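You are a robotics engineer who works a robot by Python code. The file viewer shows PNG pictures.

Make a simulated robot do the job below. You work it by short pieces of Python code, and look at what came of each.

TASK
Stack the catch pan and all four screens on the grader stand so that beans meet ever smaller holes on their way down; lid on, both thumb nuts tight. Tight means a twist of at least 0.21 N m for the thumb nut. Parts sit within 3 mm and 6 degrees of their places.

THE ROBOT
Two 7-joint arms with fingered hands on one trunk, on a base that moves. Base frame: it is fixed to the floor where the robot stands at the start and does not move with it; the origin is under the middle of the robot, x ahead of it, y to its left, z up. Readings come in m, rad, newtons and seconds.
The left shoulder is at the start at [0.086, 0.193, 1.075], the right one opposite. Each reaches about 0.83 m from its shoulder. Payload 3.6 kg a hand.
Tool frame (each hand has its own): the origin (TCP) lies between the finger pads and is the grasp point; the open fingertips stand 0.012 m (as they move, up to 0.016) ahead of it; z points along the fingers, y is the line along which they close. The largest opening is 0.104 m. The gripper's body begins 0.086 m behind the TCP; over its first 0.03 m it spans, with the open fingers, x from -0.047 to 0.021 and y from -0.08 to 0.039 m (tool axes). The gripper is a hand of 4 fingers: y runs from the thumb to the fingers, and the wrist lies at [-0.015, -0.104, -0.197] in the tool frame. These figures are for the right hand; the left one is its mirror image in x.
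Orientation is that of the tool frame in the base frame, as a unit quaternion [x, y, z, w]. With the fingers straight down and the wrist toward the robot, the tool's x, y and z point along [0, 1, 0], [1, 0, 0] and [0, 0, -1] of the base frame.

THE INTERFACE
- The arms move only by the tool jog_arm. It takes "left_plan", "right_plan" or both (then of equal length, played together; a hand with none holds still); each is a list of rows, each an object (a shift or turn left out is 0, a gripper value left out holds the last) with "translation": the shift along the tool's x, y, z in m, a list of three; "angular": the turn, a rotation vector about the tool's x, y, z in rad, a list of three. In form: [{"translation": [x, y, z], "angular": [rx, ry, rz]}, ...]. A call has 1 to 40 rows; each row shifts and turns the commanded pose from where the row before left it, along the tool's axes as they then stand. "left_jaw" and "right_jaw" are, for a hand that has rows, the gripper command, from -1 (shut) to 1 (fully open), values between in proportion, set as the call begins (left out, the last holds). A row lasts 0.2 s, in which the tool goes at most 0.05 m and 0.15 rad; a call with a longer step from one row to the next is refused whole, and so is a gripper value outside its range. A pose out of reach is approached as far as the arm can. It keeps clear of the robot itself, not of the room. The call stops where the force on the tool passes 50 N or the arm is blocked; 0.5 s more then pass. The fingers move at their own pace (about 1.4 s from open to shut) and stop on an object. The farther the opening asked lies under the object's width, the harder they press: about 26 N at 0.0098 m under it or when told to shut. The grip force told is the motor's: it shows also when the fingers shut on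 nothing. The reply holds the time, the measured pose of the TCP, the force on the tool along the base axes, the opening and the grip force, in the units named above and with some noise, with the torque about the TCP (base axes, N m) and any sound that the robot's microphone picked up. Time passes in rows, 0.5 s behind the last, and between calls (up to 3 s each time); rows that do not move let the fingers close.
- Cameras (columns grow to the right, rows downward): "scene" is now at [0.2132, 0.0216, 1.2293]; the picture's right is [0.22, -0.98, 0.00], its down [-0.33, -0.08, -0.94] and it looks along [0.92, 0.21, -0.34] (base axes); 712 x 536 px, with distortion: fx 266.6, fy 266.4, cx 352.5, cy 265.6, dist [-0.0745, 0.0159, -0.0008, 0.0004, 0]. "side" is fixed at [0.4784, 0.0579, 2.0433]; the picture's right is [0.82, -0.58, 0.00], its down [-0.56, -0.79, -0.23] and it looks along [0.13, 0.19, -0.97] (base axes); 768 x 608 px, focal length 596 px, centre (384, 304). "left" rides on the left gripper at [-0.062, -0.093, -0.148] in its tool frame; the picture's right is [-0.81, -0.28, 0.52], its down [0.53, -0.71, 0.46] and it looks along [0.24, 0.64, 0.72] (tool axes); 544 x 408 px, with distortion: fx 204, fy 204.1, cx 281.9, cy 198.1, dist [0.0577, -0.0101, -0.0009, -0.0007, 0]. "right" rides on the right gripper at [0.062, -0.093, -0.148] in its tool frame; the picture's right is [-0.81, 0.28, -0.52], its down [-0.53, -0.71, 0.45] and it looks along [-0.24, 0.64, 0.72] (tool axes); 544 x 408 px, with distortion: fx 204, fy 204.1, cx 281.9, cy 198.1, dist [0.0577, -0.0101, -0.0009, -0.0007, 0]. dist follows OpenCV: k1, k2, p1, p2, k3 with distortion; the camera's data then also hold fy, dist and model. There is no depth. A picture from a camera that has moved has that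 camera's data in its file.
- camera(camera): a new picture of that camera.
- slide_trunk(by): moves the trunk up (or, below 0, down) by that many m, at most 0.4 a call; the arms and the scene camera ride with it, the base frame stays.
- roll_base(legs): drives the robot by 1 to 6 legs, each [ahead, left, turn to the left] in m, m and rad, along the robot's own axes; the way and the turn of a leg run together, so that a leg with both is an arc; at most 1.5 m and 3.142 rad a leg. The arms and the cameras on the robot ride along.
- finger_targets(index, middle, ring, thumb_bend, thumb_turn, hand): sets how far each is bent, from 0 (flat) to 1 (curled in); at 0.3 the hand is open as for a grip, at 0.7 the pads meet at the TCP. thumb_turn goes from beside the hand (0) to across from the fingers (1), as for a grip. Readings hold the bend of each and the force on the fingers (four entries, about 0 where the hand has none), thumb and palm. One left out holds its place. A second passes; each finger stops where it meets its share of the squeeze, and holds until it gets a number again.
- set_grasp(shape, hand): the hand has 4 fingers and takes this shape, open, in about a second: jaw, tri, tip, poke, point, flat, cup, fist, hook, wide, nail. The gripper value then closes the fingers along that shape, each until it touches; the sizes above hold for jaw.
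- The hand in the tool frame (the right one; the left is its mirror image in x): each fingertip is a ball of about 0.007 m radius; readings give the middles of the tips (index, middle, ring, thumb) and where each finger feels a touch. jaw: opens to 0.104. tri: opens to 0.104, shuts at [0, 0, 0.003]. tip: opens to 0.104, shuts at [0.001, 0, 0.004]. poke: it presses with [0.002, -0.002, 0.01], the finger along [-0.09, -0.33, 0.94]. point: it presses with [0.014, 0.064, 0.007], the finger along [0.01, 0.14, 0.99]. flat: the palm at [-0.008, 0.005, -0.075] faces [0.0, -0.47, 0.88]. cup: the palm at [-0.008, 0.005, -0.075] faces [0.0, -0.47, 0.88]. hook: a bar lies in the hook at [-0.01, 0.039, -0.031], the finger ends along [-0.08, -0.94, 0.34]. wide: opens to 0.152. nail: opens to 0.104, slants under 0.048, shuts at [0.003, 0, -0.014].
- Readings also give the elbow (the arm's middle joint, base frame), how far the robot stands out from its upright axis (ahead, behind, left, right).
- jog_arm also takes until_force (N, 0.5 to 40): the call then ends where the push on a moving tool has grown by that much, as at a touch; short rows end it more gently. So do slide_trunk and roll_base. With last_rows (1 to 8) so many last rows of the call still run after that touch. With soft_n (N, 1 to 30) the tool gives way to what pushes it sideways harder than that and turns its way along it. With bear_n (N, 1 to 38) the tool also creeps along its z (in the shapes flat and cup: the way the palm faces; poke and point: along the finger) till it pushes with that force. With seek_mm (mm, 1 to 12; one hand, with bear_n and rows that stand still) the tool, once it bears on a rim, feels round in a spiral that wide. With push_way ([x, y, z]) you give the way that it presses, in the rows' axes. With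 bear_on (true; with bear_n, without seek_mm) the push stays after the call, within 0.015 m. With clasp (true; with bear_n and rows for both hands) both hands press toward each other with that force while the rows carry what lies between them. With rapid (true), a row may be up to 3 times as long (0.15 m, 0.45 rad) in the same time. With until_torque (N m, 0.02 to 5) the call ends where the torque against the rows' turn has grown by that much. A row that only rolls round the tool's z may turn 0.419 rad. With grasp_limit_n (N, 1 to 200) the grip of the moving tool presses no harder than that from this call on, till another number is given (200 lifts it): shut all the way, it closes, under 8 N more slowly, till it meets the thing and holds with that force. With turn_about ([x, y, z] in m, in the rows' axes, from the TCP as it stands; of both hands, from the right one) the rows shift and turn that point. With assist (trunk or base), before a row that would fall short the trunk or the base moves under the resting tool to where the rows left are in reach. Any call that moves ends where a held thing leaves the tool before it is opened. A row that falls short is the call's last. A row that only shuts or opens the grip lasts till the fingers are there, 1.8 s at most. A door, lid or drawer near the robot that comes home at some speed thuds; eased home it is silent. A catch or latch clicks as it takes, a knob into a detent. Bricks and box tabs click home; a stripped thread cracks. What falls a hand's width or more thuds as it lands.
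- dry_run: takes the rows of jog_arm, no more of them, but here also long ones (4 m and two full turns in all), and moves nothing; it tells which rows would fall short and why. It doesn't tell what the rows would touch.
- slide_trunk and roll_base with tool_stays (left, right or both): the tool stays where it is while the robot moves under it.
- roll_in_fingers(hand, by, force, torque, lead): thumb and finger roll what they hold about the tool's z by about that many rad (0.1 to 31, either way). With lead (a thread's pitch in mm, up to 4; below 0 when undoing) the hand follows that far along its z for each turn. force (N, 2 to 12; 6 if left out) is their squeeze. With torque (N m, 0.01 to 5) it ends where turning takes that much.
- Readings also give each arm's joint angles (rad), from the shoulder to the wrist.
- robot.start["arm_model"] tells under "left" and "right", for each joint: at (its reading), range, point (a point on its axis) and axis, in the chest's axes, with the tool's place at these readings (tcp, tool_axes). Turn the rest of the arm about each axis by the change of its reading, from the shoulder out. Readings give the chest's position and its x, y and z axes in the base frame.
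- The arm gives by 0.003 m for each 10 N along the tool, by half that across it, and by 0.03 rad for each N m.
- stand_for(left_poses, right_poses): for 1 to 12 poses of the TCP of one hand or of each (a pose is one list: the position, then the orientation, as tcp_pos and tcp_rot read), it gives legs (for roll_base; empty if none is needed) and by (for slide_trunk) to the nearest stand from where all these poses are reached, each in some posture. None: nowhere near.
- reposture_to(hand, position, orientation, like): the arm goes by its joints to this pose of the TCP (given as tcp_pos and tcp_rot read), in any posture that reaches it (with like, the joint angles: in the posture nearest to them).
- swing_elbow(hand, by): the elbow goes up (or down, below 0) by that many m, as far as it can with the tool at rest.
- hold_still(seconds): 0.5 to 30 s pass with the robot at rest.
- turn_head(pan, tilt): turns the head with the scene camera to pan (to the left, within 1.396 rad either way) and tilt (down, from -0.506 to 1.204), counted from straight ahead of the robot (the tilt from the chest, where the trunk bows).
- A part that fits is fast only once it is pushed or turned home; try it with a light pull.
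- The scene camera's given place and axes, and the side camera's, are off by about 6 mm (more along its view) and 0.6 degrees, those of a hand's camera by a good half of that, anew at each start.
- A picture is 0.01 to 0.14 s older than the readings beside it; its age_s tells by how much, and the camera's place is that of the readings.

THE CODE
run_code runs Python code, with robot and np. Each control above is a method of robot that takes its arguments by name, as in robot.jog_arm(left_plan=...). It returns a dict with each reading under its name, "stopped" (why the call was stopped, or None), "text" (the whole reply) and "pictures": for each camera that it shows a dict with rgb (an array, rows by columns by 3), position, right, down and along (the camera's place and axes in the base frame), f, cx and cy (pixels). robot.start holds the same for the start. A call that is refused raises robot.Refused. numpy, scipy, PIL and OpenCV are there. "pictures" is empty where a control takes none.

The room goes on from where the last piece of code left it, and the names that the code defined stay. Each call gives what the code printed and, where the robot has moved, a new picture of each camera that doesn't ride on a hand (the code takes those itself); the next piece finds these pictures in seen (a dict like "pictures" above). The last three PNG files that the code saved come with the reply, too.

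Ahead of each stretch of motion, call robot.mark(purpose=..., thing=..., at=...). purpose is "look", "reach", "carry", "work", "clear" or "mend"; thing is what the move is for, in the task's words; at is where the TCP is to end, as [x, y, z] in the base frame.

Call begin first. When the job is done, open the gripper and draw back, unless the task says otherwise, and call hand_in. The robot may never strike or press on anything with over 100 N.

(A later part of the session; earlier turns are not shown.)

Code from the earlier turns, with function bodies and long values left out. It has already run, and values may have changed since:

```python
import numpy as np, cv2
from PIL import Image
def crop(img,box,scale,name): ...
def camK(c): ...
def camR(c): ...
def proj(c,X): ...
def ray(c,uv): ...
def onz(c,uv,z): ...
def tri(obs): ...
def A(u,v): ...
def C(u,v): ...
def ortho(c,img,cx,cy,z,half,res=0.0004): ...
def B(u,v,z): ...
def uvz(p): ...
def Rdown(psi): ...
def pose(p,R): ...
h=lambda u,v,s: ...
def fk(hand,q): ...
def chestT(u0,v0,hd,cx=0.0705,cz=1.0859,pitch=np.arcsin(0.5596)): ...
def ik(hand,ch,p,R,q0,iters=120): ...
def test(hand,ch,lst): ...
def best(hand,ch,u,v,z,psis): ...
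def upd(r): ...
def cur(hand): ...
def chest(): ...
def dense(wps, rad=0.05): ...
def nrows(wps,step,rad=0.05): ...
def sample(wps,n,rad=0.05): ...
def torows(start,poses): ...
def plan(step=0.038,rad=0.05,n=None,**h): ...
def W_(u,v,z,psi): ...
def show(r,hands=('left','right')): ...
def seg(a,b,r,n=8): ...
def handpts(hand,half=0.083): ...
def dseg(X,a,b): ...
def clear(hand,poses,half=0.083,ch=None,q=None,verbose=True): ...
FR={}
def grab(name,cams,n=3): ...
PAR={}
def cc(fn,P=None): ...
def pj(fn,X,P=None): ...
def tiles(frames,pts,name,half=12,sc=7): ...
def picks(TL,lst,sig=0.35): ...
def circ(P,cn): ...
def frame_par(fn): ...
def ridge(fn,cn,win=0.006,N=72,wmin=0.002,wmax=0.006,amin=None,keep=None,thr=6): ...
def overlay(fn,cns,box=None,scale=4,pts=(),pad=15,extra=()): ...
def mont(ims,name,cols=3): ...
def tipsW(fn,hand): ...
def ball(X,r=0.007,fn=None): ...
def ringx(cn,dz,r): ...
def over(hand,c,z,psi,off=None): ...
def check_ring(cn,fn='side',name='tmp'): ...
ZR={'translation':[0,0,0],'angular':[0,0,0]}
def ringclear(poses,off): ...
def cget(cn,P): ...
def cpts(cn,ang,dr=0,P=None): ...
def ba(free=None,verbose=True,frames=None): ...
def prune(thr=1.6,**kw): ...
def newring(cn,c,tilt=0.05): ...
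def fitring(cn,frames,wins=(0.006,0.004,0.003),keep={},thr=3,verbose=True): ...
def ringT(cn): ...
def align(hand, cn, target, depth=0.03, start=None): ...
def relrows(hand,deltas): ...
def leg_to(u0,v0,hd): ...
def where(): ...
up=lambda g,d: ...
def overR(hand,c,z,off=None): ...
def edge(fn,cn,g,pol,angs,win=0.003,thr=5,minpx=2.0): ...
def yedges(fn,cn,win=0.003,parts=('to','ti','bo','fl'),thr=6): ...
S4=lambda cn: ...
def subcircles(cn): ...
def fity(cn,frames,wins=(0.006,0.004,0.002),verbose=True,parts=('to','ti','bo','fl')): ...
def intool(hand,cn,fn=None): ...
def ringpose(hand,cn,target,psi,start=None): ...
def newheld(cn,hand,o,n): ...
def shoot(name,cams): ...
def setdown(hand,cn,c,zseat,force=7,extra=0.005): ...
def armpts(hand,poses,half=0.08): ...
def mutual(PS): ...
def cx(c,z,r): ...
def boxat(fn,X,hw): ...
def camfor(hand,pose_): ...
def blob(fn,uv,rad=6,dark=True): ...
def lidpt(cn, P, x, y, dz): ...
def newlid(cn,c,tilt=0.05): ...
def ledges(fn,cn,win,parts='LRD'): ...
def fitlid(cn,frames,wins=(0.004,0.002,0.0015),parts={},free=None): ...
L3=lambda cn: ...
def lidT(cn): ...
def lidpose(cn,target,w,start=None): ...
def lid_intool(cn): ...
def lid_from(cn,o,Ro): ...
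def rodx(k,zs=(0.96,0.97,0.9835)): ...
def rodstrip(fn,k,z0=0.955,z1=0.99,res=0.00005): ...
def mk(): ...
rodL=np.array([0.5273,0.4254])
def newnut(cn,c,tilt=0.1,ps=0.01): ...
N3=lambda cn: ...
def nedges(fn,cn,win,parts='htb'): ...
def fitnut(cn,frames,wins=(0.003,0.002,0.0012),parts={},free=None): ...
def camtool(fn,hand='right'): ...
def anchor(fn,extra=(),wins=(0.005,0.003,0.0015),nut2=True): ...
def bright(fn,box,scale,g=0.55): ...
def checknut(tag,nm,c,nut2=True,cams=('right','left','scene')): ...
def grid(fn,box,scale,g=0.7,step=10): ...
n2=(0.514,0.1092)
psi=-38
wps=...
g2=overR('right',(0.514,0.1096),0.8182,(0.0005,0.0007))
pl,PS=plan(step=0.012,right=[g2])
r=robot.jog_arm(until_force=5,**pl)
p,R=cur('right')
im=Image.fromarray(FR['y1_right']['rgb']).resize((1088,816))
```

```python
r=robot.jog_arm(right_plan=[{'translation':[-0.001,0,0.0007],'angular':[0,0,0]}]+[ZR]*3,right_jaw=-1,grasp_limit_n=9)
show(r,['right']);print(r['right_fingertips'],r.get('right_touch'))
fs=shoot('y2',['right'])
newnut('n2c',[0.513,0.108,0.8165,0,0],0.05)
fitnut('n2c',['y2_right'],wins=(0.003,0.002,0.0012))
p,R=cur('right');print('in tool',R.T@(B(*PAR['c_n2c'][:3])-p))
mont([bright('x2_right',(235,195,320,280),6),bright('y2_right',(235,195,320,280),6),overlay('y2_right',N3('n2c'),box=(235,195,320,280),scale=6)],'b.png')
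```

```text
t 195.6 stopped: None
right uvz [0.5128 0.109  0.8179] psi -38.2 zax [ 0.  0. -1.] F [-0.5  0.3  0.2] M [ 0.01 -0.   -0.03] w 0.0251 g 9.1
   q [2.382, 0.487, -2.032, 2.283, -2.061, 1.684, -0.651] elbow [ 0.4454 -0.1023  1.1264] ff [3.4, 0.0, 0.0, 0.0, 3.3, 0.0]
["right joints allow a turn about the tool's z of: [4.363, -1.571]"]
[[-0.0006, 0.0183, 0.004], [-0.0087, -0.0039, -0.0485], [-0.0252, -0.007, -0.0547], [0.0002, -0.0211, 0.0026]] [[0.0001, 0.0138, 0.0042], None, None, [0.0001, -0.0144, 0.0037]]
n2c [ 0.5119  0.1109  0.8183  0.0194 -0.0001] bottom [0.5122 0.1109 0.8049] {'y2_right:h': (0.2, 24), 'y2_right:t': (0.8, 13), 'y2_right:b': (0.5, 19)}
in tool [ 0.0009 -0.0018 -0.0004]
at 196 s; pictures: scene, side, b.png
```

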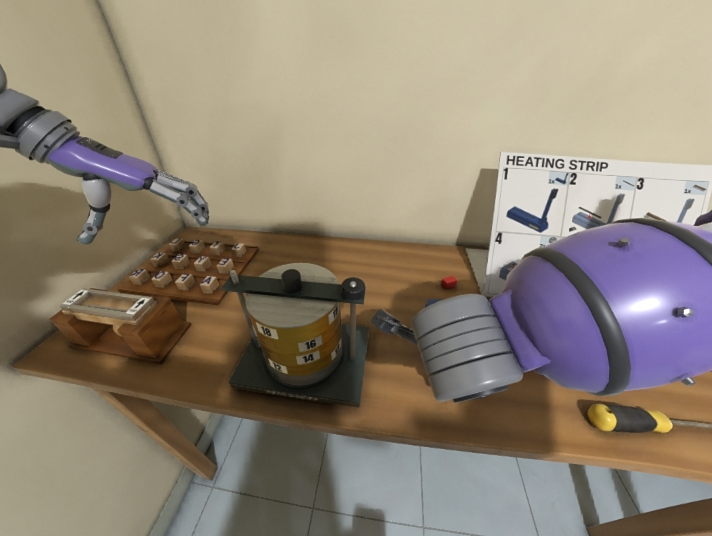

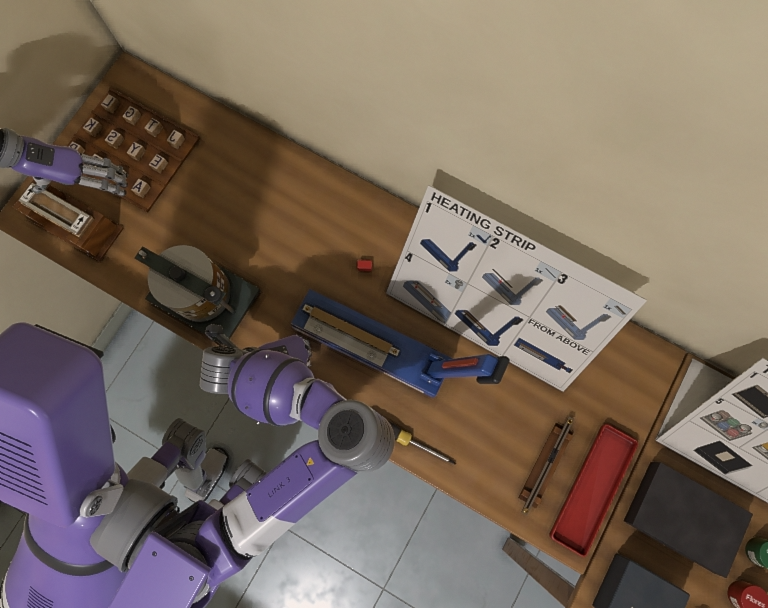

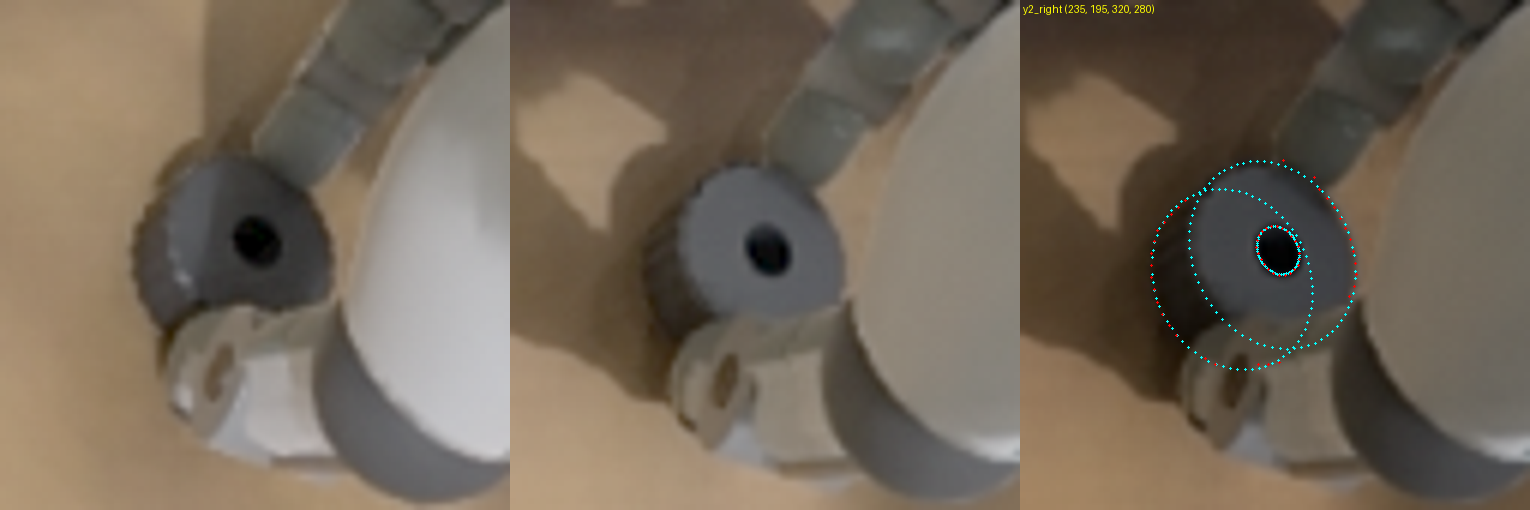

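```python
for psi in (10,20,30,40):
    gL=over('right',rodL,1.003,psi,(0.0008,0.0))
    wps=[up(cur('right'),0.06),over('right',(0.512,0.125),0.96,-38+(psi+38)*0.2,(0,0)),over('right',(0.515,0.19),1.018,-38+(psi+38)*0.5,(0,0)),over('right',(0.522,0.30),1.028,-38+(psi+38)*0.85,(0,0)),over('right',(0.527,0.40),1.026,psi,(0,0)),up(gL,0.012),gL]
    pl,PS=plan(step=0.032,rad=0.1,right=wps)
    print(psi,len(PS['right']),end=' ');clear('right',PS['right'],half=0.03)
    print('    ',robot.dry_run(**pl)['text'][:60])
    XL,rl=handpts('left',0.083);XR,rr=handpts('right',0.04);pL,RL=cur('left');A=pL+XL@RL.T;Bq=gL[0]+XR@gL[1].T
    print('     gap to left hand',(np.linalg.norm(A[:,None]-Bq[None],axis=2)-rl[:,None]-rr[None]).min().round(3))
```

```text
10 19 right margin (np.float64(0.2), 3, np.int64(4)) q [ 2.55 -0.17 -1.54  1.53 -1.83  1.53 -1.59] elbow [0.44 0.1  1.2 ] {('rodR', 'hand'): (0.041, 0, 44), ('sealbody', 'hand'): (0.023, 0, 0), ('barR', 'hand'): (0.029, 0, 44), ('rodL', 'hand'): (0.028, 18, 0), ('stack', 'hand'): (0.056, 18, 18)}
     every row is in reach
right fingertips at the last pose, as 
     gap to left hand 0.051
20 20 right margin (np.float64(0.19), 3, np.int64(4)) q [ 2.51 -0.12 -1.51  1.58 -1.86  1.46 -1.75] elbow [0.45 0.09 1.19] {('rodR', 'hand'): (0.041, 11, 0), ('sealbody', 'hand'): (0.023, 0, 0), ('barR', 'hand'): (0.029, 0, 44), ('rodL', 'hand'): (0.028, 19, 0)}
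     every row is in reach
right fingertips at the last pose, as 
     gap to left hand 0.047
30 21 right margin (np.float64(0.19), 4, np.int64(4)) q [ 2.47 -0.07 -1.48  1.61 -1.86  1.38 -1.92] elbow [0.45 0.07 1.18] {('rodR', 'hand'): (0.04, 12, 0), ('sealbody', 'hand'): (0.023, 0, 0), ('barR', 'hand'): (0.029, 0, 44), ('rodL', 'hand'): (0.028, 20, 0), ('stack', 'hand'): (0.059, 20, 27)}
     every row is in reach
right fingertips at the last pose, as 
     gap to left hand 0.045
40 22 right margin (np.float64(0.18), 4, np.int64(4)) q [ 2.44 -0.03 -1.46  1.62 -1.83  1.3  -2.12] elbow [0.46 0.06 1.17] {('rodR', 'hand'): (0.04, 12, 0), ('sealbody', 'hand'): (0.023, 0, 0), ('barR', 'hand'): (0.029, 0, 44), ('rodL', 'hand'): (0.028, 21, 0), ('stack', 'hand'): (0.056, 21, 27)}
     every row is in reach
right fingertips at the last pose, as 
     gap to left hand 0.045
at 196 s; pictures: scene, side
```

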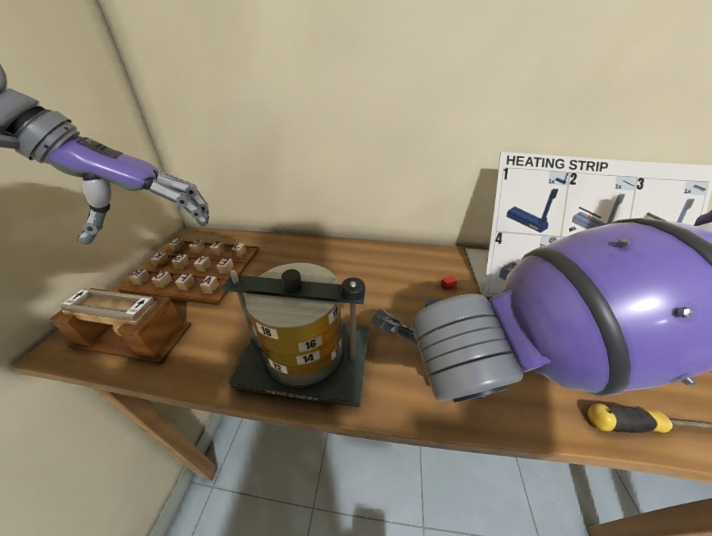

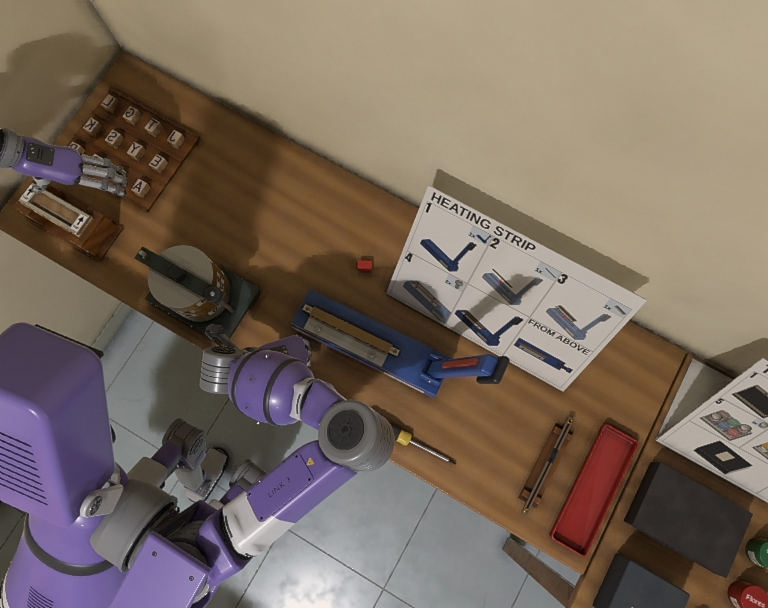

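```python
psi=20
gL=over('right',rodL,1.003,psi,(0.0008,0.0))
robot.mark(purpose='carry',thing='second thumb nut',at=[float(x) for x in up(gL,-0.016)[0]])
wps=[up(cur('right'),0.06),over('right',(0.512,0.125),0.96,-38+(psi+38)*0.2,(0,0)),over('right',(0.515,0.19),1.018,-38+(psi+38)*0.5,(0,0)),over('right',(0.522,0.30),1.028,-38+(psi+38)*0.85,(0,0)),over('right',(0.527,0.40),1.026,psi,(0,0)),up(gL,0.012),gL]
pl,PS=plan(step=0.028,rad=0.1,right=wps)
print([tuple(uvz(p_).round(3)) for p_,R_ in PS['right']][-9:])
r=robot.jog_arm(**pl);show(r,['right']);print(r['right_fingertips'],r.get('right_touch'))
fs=shoot('y3',['right','left','scene'])
ims=[]
for fn,hw in (('y3_right',70),('y3_left',55),('y3_scene',40)):
    ims.append(overlay(fn,[],box=boxat(fn,np.array([rodL[0],rodL[1],0.99]),hw),scale=520,extra=[np.array([[rodL[0],rodL[1],z] for z in (0.967,0.9845)])]))
mont(ims,'a.png',3)
mont([Image.fromarray(FR[f]['rgb']) for f in fs[:2]],'b.png')
```

```text
[(np.float64(0.52), np.float64(0.271), np.float64(1.025)), (np.float64(0.521), np.float64(0.292), np.float64(1.026)), (np.float64(0.523), np.float64(0.316), np.float64(1.027)), (np.float64(0.524), np.float64(0.34), np.float64(1.027)), (np.float64(0.525), np.float64(0.365), np.float64(1.027)), (np.float64(0.527), np.float64(0.391), np.float64(1.026)), (np.float64(0.527), np.float64(0.413), np.float64(1.02)), (np.float64(0.528), np.float64(0.424), np.float64(1.011)), (np.float64(0.528), np.float64(0.425), np.float64(1.003))]
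t 200.6 stopped: None
right uvz [0.5263 0.4256 1.0031] psi 20.3 zax [-0.0011  0.0071 -1.    ] F [-0.1 -0.4 -0.2] M [0.02 0.02 0.02] w 0.0227 g 9.2
   q [2.56, -0.113, -1.55, 1.588, -1.81, 1.403, -1.731] elbow [0.4411 0.0834 1.2007] ff [8.1, 0.0, 0.1, 0.1, 7.3, 0.0]
["right joints allow a turn about the tool's z of: [0.698, -0.873]"]
[[-0.0001, 0.0173, 0.0046], [-0.0087, -0.0025, -0.0576], [-0.0253, -0.005, -0.0646], [-0.0008, -0.0206, 0.0023]] [[-0.0004, 0.0138, 0.0042], None, None, [-0.0004, -0.0144, 0.005]]
at 201 s; pictures: scene, side, a.png, b.png
```

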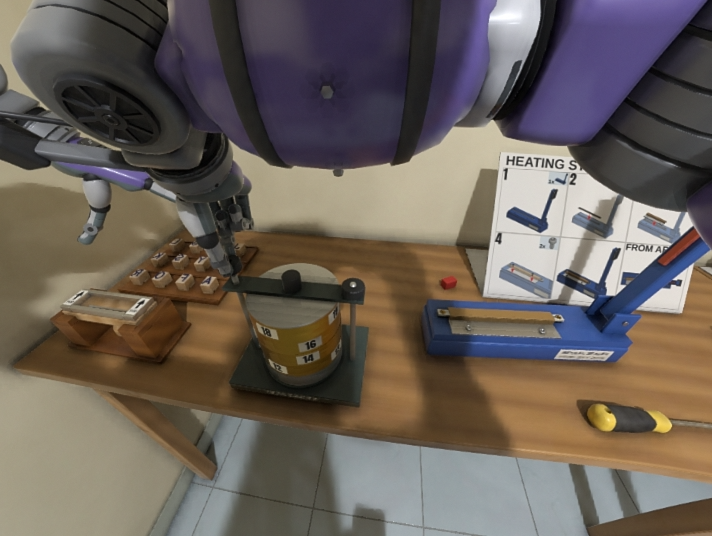

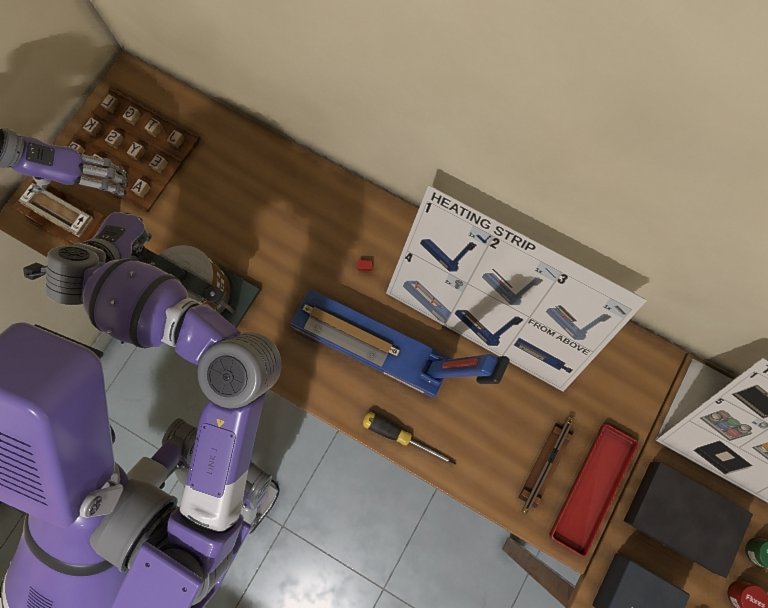

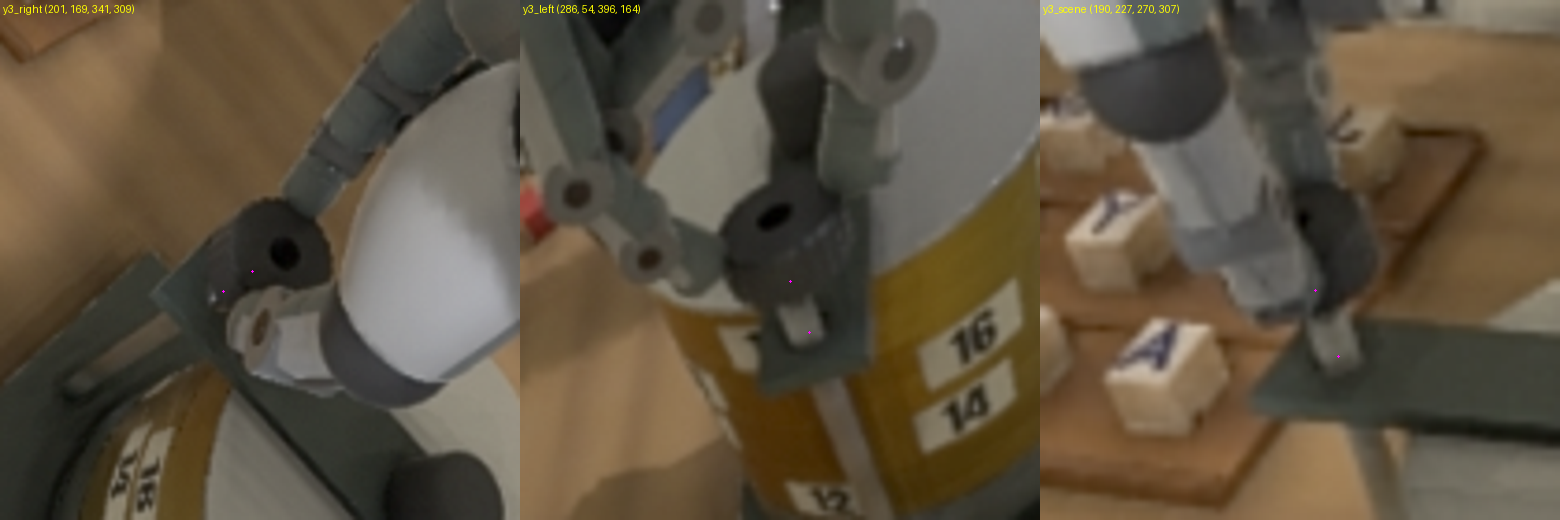

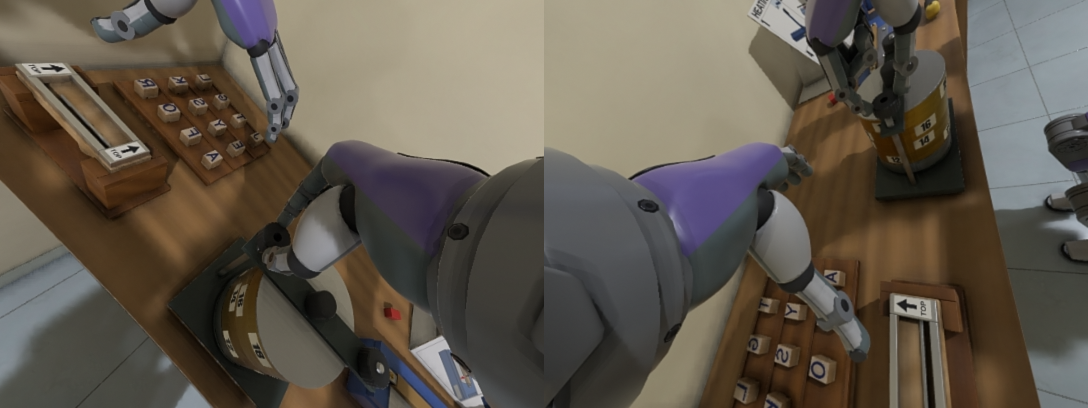

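```python
for c in ('left','scene'):
    print(c,np.array(FR['y3_'+c]['position'])-FR['x9_'+c]['position'])
anchor('y3_scene',nut2=False);anchor('y3_right',nut2=False)
PAR['fr_y3_left']=PAR['fr_x9_left'].copy()
newnut('n2d',[0.526,0.4255,1.002,0,0],0.08)
fitnut('n2d',['y3_right','y3_left'],wins=(0.002,0.0015,0.001),parts={'y3_left':'h','y3_right':'ht'})
p,R=cur('right');print('in tool',R.T@(B(*PAR['c_n2d'][:3])-p))
ang=np.linspace(0,2*np.pi,20)
def ringp(c,z,r): return np.c_[c[0]+r*np.cos(ang),c[1]+r*np.sin(ang),np.full(len(ang),z)]
ex=[ringp(rodL,z,0.004) for z in (0.967,0.9845)]
mont([overlay(fn,N3('n2d'),scale=520,pad=18,extra=ex) for fn in ('y3_right','y3_left','y3_scene')]+[overlay(fn,[],box=boxat(fn,np.array([rodL[0],rodL[1],0.98]),18),scale=520,extra=ex) for fn in ('x9_right','x9_left','x9_scene')],'a.png',3)
```

```text
left [ 0.0002 -0.0002  0.0001]
scene [ 0.     -0.0002  0.0007]
y3_scene [-0.     -0.0002 -0.0015  0.0006 -0.0009  0.0015] {'lid6:D': (0.4, 45), 'lid6:E': (0.6, 28)}
y3_right [-0.0007 -0.0012 -0.0021 -0.     -0.0004  0.0003] {'lid6:D': (0.4, 39), 'lid6:E': (0.4, 19)}
n2d [0.5254 0.4263 1.0033 0.0406 0.0371] bottom [0.5259 0.4268 0.9899] {'y3_right:h': (0.6, 24), 'y3_right:t': (0.5, 18), 'y3_left:h': (0.5, 24)}
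in tool [ 0.001  -0.0007 -0.0002]
at 201 s; pictures: a.png
```

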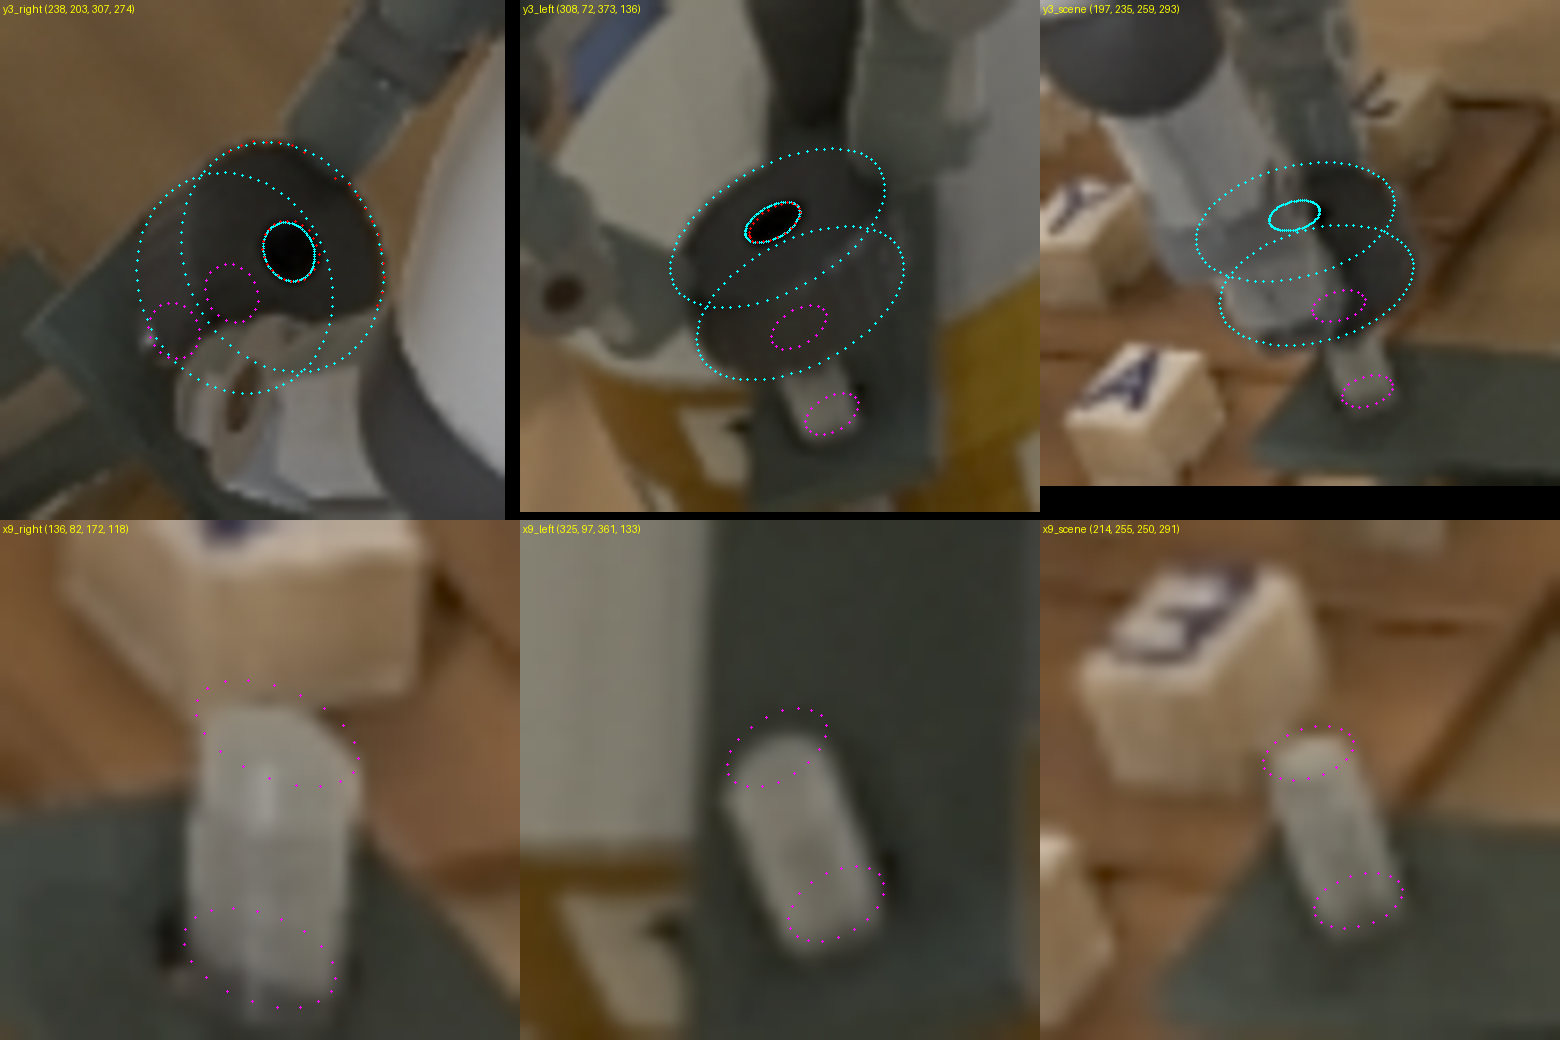

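```python
rows=relrows('right',[(0.0012,-0.0007,-0.001),(0.0006,-0.0004,-0.0012)]+[(0,0,-0.0014)]*9+[(0,0,-0.001)]*7)
r=robot.jog_arm(right_plan=rows,until_force=3.0)
show(r,['right']);print(r['right_fingertips'],r.get('right_touch'))
fs=shoot('y4',['right','left','scene'])
anchor('y4_scene',nut2=False);anchor('y4_right',nut2=False);PAR['fr_y4_left']=PAR['fr_x9_left'].copy()
p,R=cur('right')
newnut('n2e',list(uvz(p+R@np.array([0.001,-0.0007,0])))+[0,0],0.08)
fitnut('n2e',['y4_right','y4_left'],wins=(0.002,0.0015,0.001),parts={'y4_left':'h','y4_right':'ht'})
mont([overlay(fn,N3('n2e'),scale=520,pad=18,extra=ex) for fn in fs]+[bright(fn,boxat(fn,np.array([rodL[0],rodL[1],0.98]),32),8) for fn in fs],'a.png',3)
```

```text
t 203.8 stopped: stopped in row 13 (right hand): the force on the tool changed by as much as was asked; the commanded pose now lies on the row's line, as far along as the tool got
right uvz [0.5283 0.4244 0.9894] psi 20.2 zax [-0.0016 -0.0042 -1.    ] F [0.6 2.  1.5] M [-0.01  0.06  0.04] w 0.0224 g 5.0
   q [2.539, -0.117, -1.574, 1.595, -1.833, 1.393, -1.719] elbow [0.444  0.0831 1.1913] ff [7.8, 0.1, 0.1, 0.0, 6.1, 0.1]
["right joints allow a turn about the tool's z of: [0.698, -0.873]", "stopped in row 13 (right hand): the force on the tool changed by as much as was asked; the commanded pose now lies on the row's line, as far along as the tool got"]
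[[0.0012, 0.017, 0.0038], [-0.0087, -0.0025, -0.0576], [-0.025, -0.0037, -0.0645], [0.0003, -0.0184, 0.0032]] [[0.0009, 0.0134, 0.0038], None, None, [0.0006, -0.0165, 0.0083]]
y4_scene [-0.0001 -0.0004 -0.0015  0.0009 -0.0006  0.001 ] {'lid6:D': (0.4, 44), 'lid6:E': (0.6, 28)}
y4_right [-0.0003 -0.0015 -0.001  -0.     -0.0009  0.0008] {'lid6:D': (0.3, 37), 'lid6:E': (0.4, 19)}
n2e [0.5268 0.4266 0.9883 0.0053 0.0107] bottom [0.5269 0.4268 0.9749] {'y4_right:h': (0.6, 24), 'y4_right:t': (0.7, 20), 'y4_left:h': (0.9, 20)}
at 204 s; pictures: scene, side, a.png
```

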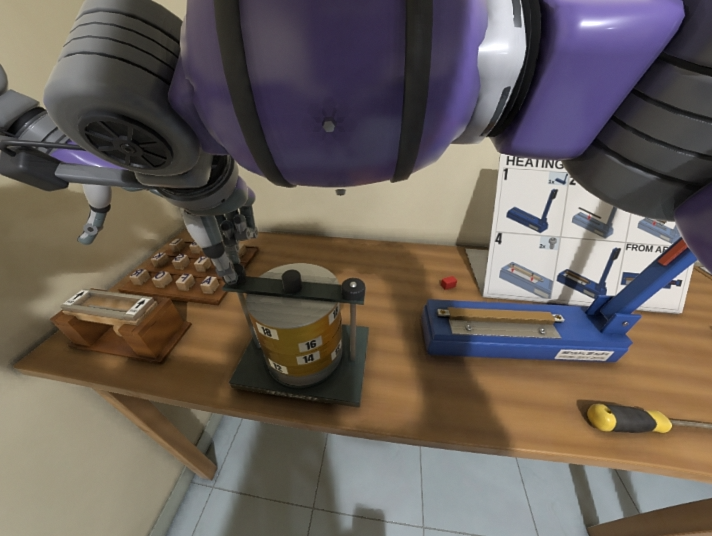

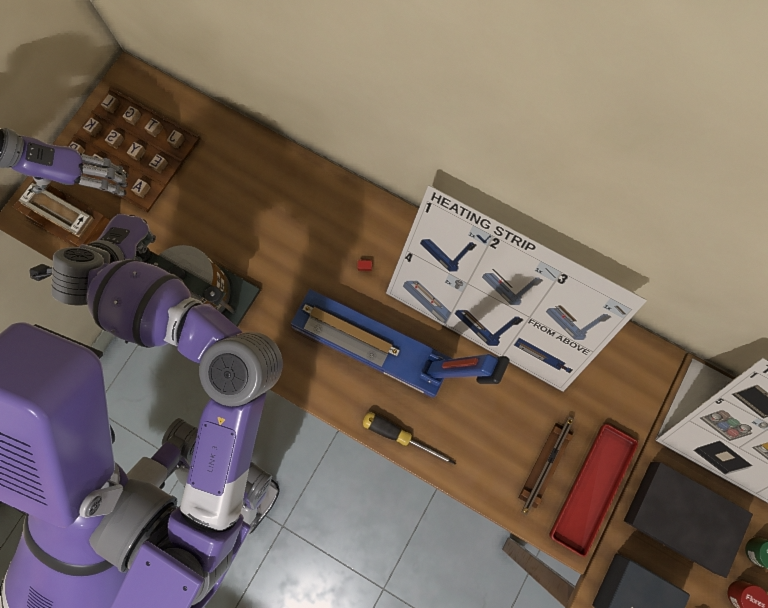

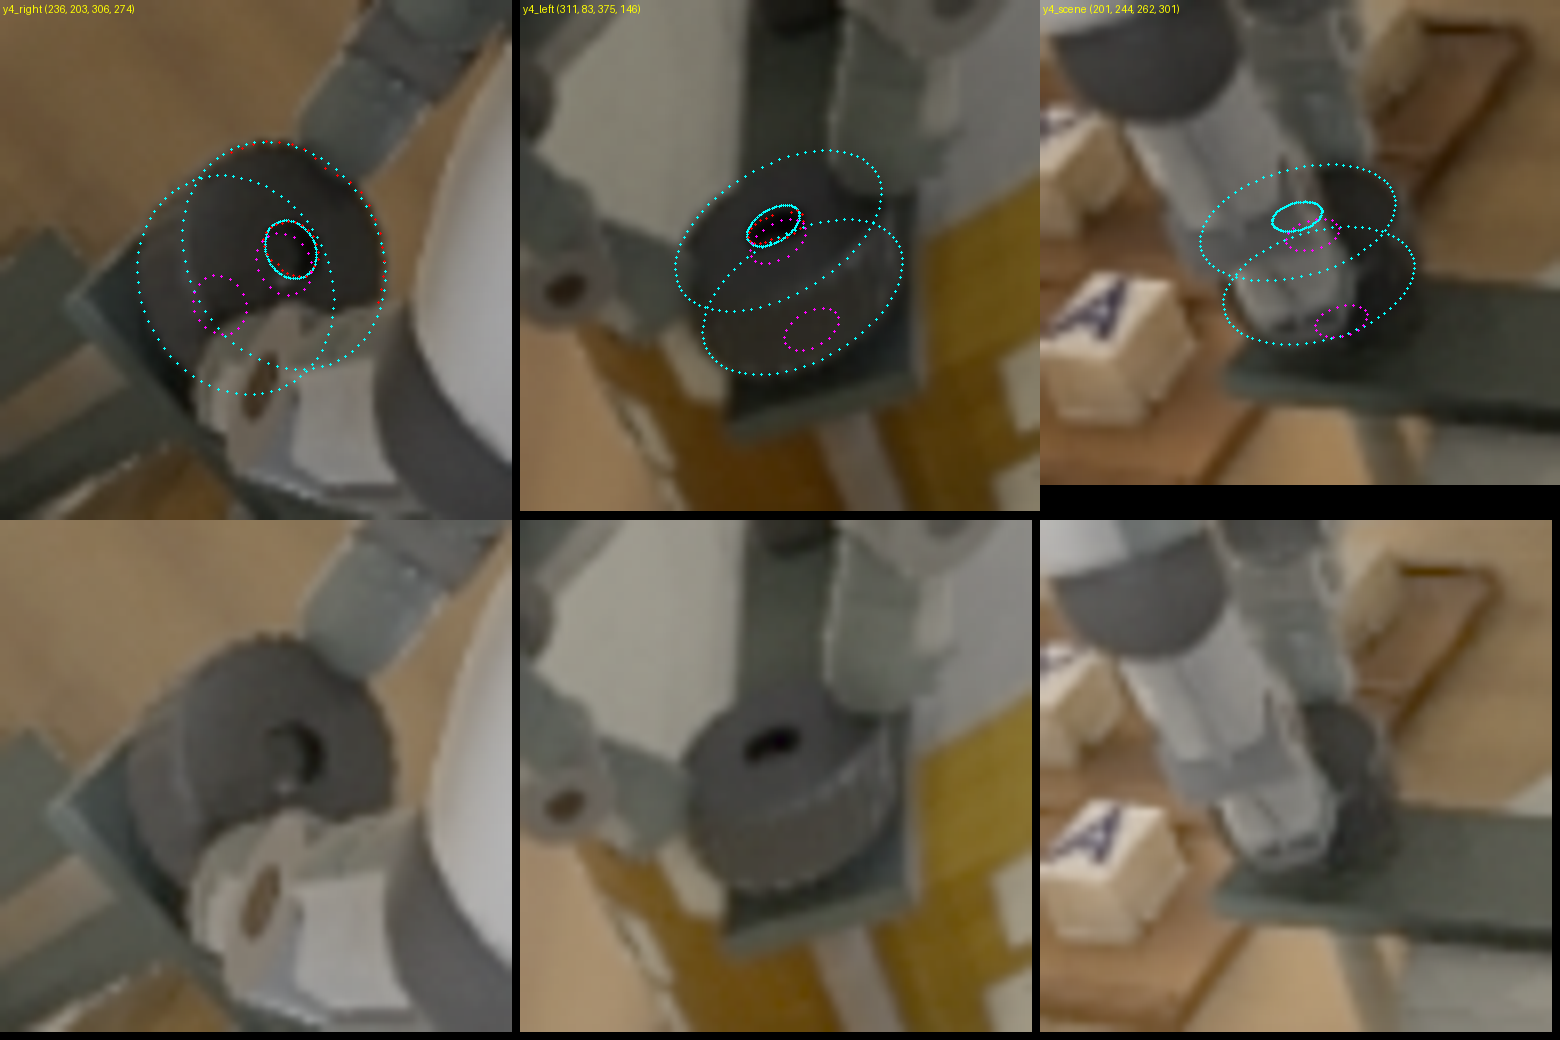

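```python
robot.mark(purpose='work',thing='second thumb nut',at=[float(x) for x in B(0.5275,0.425,0.982)])
r=robot.jog_arm(right_plan=relrows('right',[(0,0.0008,-0.001),(0,0,-0.001),(0,0,-0.0008)]),until_force=4.0)
show(r,['right']);print(r['right_fingertips'],r.get('right_touch'))
r=robot.roll_in_fingers(hand='right',by=14.0,force=6,torque=0.1,lead=2.0)
show(r,['right']);print(r['right_fingertips'],r.get('right_touch'))
def checkL(tag,nm,z):
    fs=shoot(tag,['right','left','scene'])
    anchor(tag+'_scene',nut2=False);anchor(tag+'_right',nut2=False);PAR['fr_'+tag+'_left']=PAR['fr_x9_left'].copy()
    newnut(nm,[0.5273,0.4258,z,0,0],0.003)
    fitnut(nm,fs[:2],wins=(0.002,0.0015,0.001),parts={fs[1]:'t',fs[0]:'t'})
    mont([overlay(fn,N3(nm),scale=520,pad=18,extra=ex) for fn in fs]+[bright(fn,boxat(fn,np.array([rodL[0],rodL[1],0.98]),32),8) for fn in fs],'a.png',3)
checkL('y5','n2f',0.982)
```

```text
t 205.2 stopped: stopped in row 3 (right hand): the force on the tool changed by as much as was asked; the commanded pose now lies on the row's line, as far along as the tool got
right uvz [0.528 0.425 0.989] psi 20.2 zax [-0.0001 -0.0028 -1.    ] F [0.8 0.4 3.9] M [-0.02  0.12 -0.02] w 0.0247 g 5.3
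   q [2.539, -0.119, -1.574, 1.593, -1.833, 1.393, -1.717] elbow [0.4473 0.0874 1.1909] ff [4.5, 0.1, 0.0, 0.0, 4.5, 0.0]
["right joints allow a turn about the tool's z of: [0.698, -0.873]", "stopped in row 3 (right hand): the force on the tool changed by as much as was asked; the commanded pose now lies on the row's line, as far along as the tool got"]
[[0.0004, 0.0182, 0.0041], [-0.0088, -0.0035, -0.0537], [-0.0251, -0.005, -0.0623], [0.0004, -0.0192, 0.0024]] [[-0.0004, 0.0126, 0.0045], None, None, [0.0, -0.0158, 0.0071]]
t 249.0 stopped: None
right uvz [0.5297 0.4238 0.9845] psi 20.2 zax [-0.0001 -0.0028 -1.    ] F [ 0.2 -0.7  0.6] M [-0.02 -0.    0.  ] w 0.032 g 0.0
   q [2.532, -0.115, -1.583, 1.606, -1.843, 1.388, -1.709] elbow [0.445  0.085  1.1884] ff [0.0, 0.1, 0.1, 0.0, 0.1, 0.0]
['fingers rolled: 14.015', 'strokes: 22']
[[0.0061, 0.0219, 0.004], [-0.0089, -0.0028, -0.0463], [-0.0249, -0.006, -0.0555], [-0.006, -0.0217, 0.0027]] None
y5_scene [ 0.0001 -0.0005 -0.0019  0.0013 -0.0004  0.0007] {'lid6:D': (0.6, 39), 'lid6:E': (0.5, 28)}
y5_right [-0.0008 -0.0006 -0.     -0.0003 -0.0019  0.0011] {'lid6:D': (0.5, 40), 'lid6:E': (0.5, 19)}
n2f [ 0.5279  0.4266  0.9821 -0.     -0.0001] bottom [0.5279 0.4266 0.9687] {'y5_right:t': (0.3, 22), 'y5_left:t': (0.4, 15)}
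at 249 s; pictures: scene, side, a.png
```

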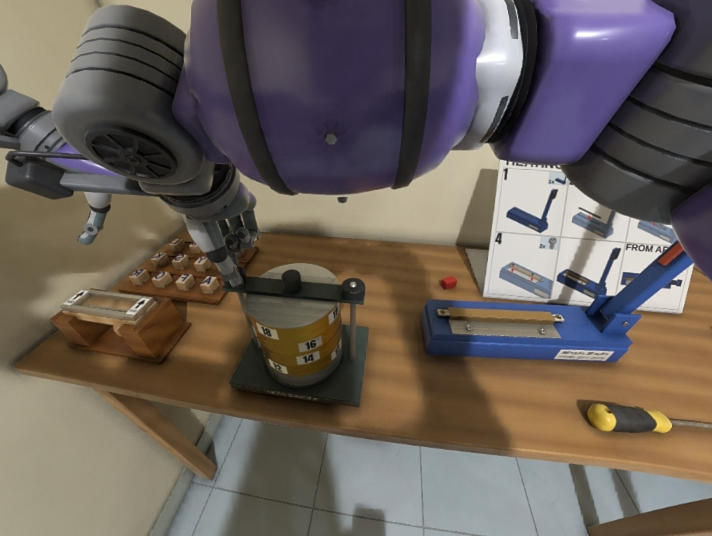

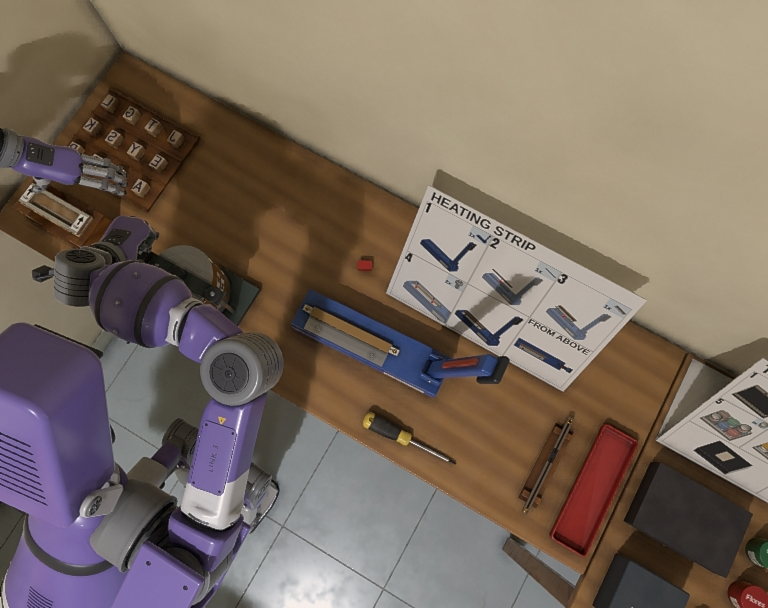

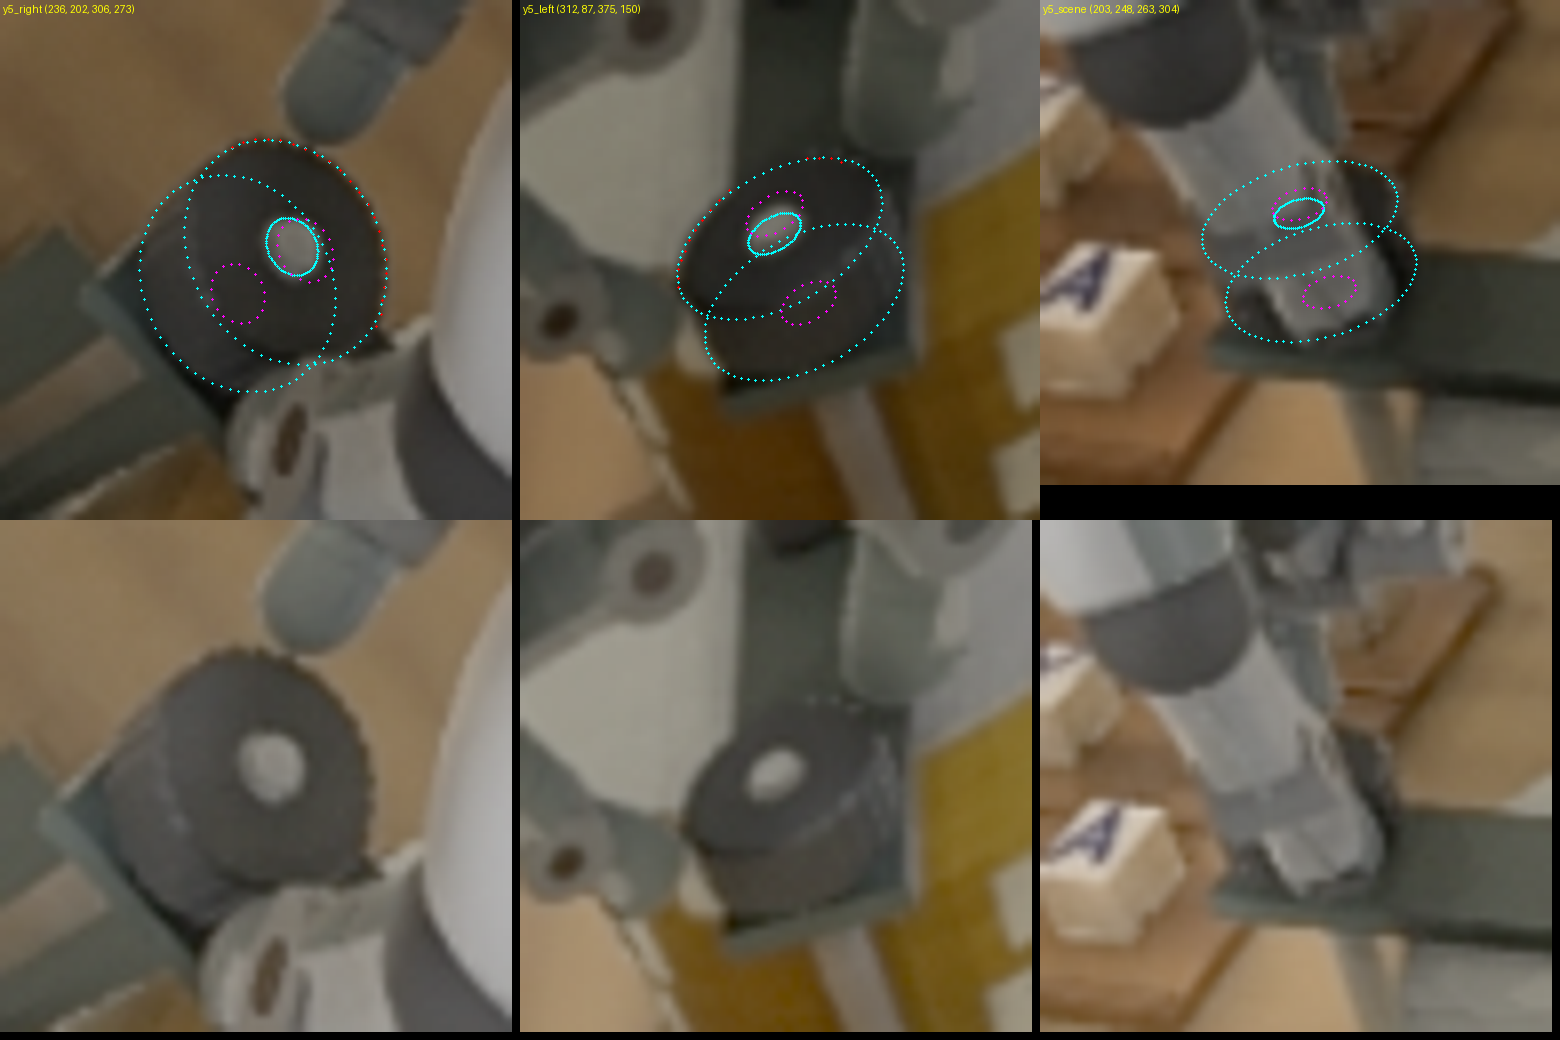

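```python
robot.mark(purpose='work',thing='second thumb nut',at=[float(x) for x in B(0.528,0.4253,0.980)])
r=robot.jog_arm(right_plan=relrows('right',[(-0.001,0.001,-0.0012),(-0.0005,0.0005,-0.0016)]))
show(r,['right'])
r=robot.roll_in_fingers(hand='right',by=12.0,force=8,torque=0.3,lead=2.0)
show(r,['right']);print(r['right_fingertips'],r.get('right_touch'))
checkL('y6','n2g',0.9806)
```

```text
t 249.7 stopped: None
right uvz [0.529  0.424  0.9812] psi 20.2 zax [ 0.0014 -0.0015 -1.    ] F [ 0.2 -0.5 -0.4] M [-0.04 -0.02 -0.03] w 0.0326 g 0.0
   q [2.531, -0.12, -1.587, 1.606, -1.848, 1.386, -1.702] elbow [0.4464 0.0836 1.1918] ff [0.0, 0.1, 0.1, 0.0, 0.1, 0.1]
["right joints allow a turn about the tool's z of: [0.698, -0.873]"]
t 311.0 stopped: None
right uvz [0.528  0.4227 0.9785] psi 0.8 zax [ 0.0046  0.0149 -0.9999] F [ 0.7  0.1 -0.2] M [-0.03 -0.02 -0.05] w 0.0315 g 0.0
   q [2.543, -0.216, -1.597, 1.522, -1.838, 1.569, -1.407] elbow [0.4378 0.1145 1.1883] ff [0.2, 0.1, 0.1, 0.0, 0.2, 0.0]
['fingers rolled: 10.385', 'strokes: 14']
[[0.0002, 0.02, 0.0031], [-0.0077, -0.0024, -0.0596], [-0.0252, -0.0041, -0.0644], [-0.0057, -0.0222, 0.0017]] None
y6_scene [ 0.0004 -0.0009 -0.0015  0.0005 -0.0006  0.0005] {'lid6:D': (0.4, 40), 'lid6:E': (0.5, 28)}
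y6_right [ 0.0002 -0.0006  0.0002 -0.0016 -0.0027  0.0005] {'lid6:D': (0.6, 33), 'lid6:E': (0.7, 17)}
n2g [ 0.5275  0.4271  0.9815  0.0002 -0.0002] bottom [0.5275 0.4271 0.9681] {'y6_right:t': (1.0, 22), 'y6_left:t': (0.8, 14)}
at 311 s; pictures: scene, side, a.png
```

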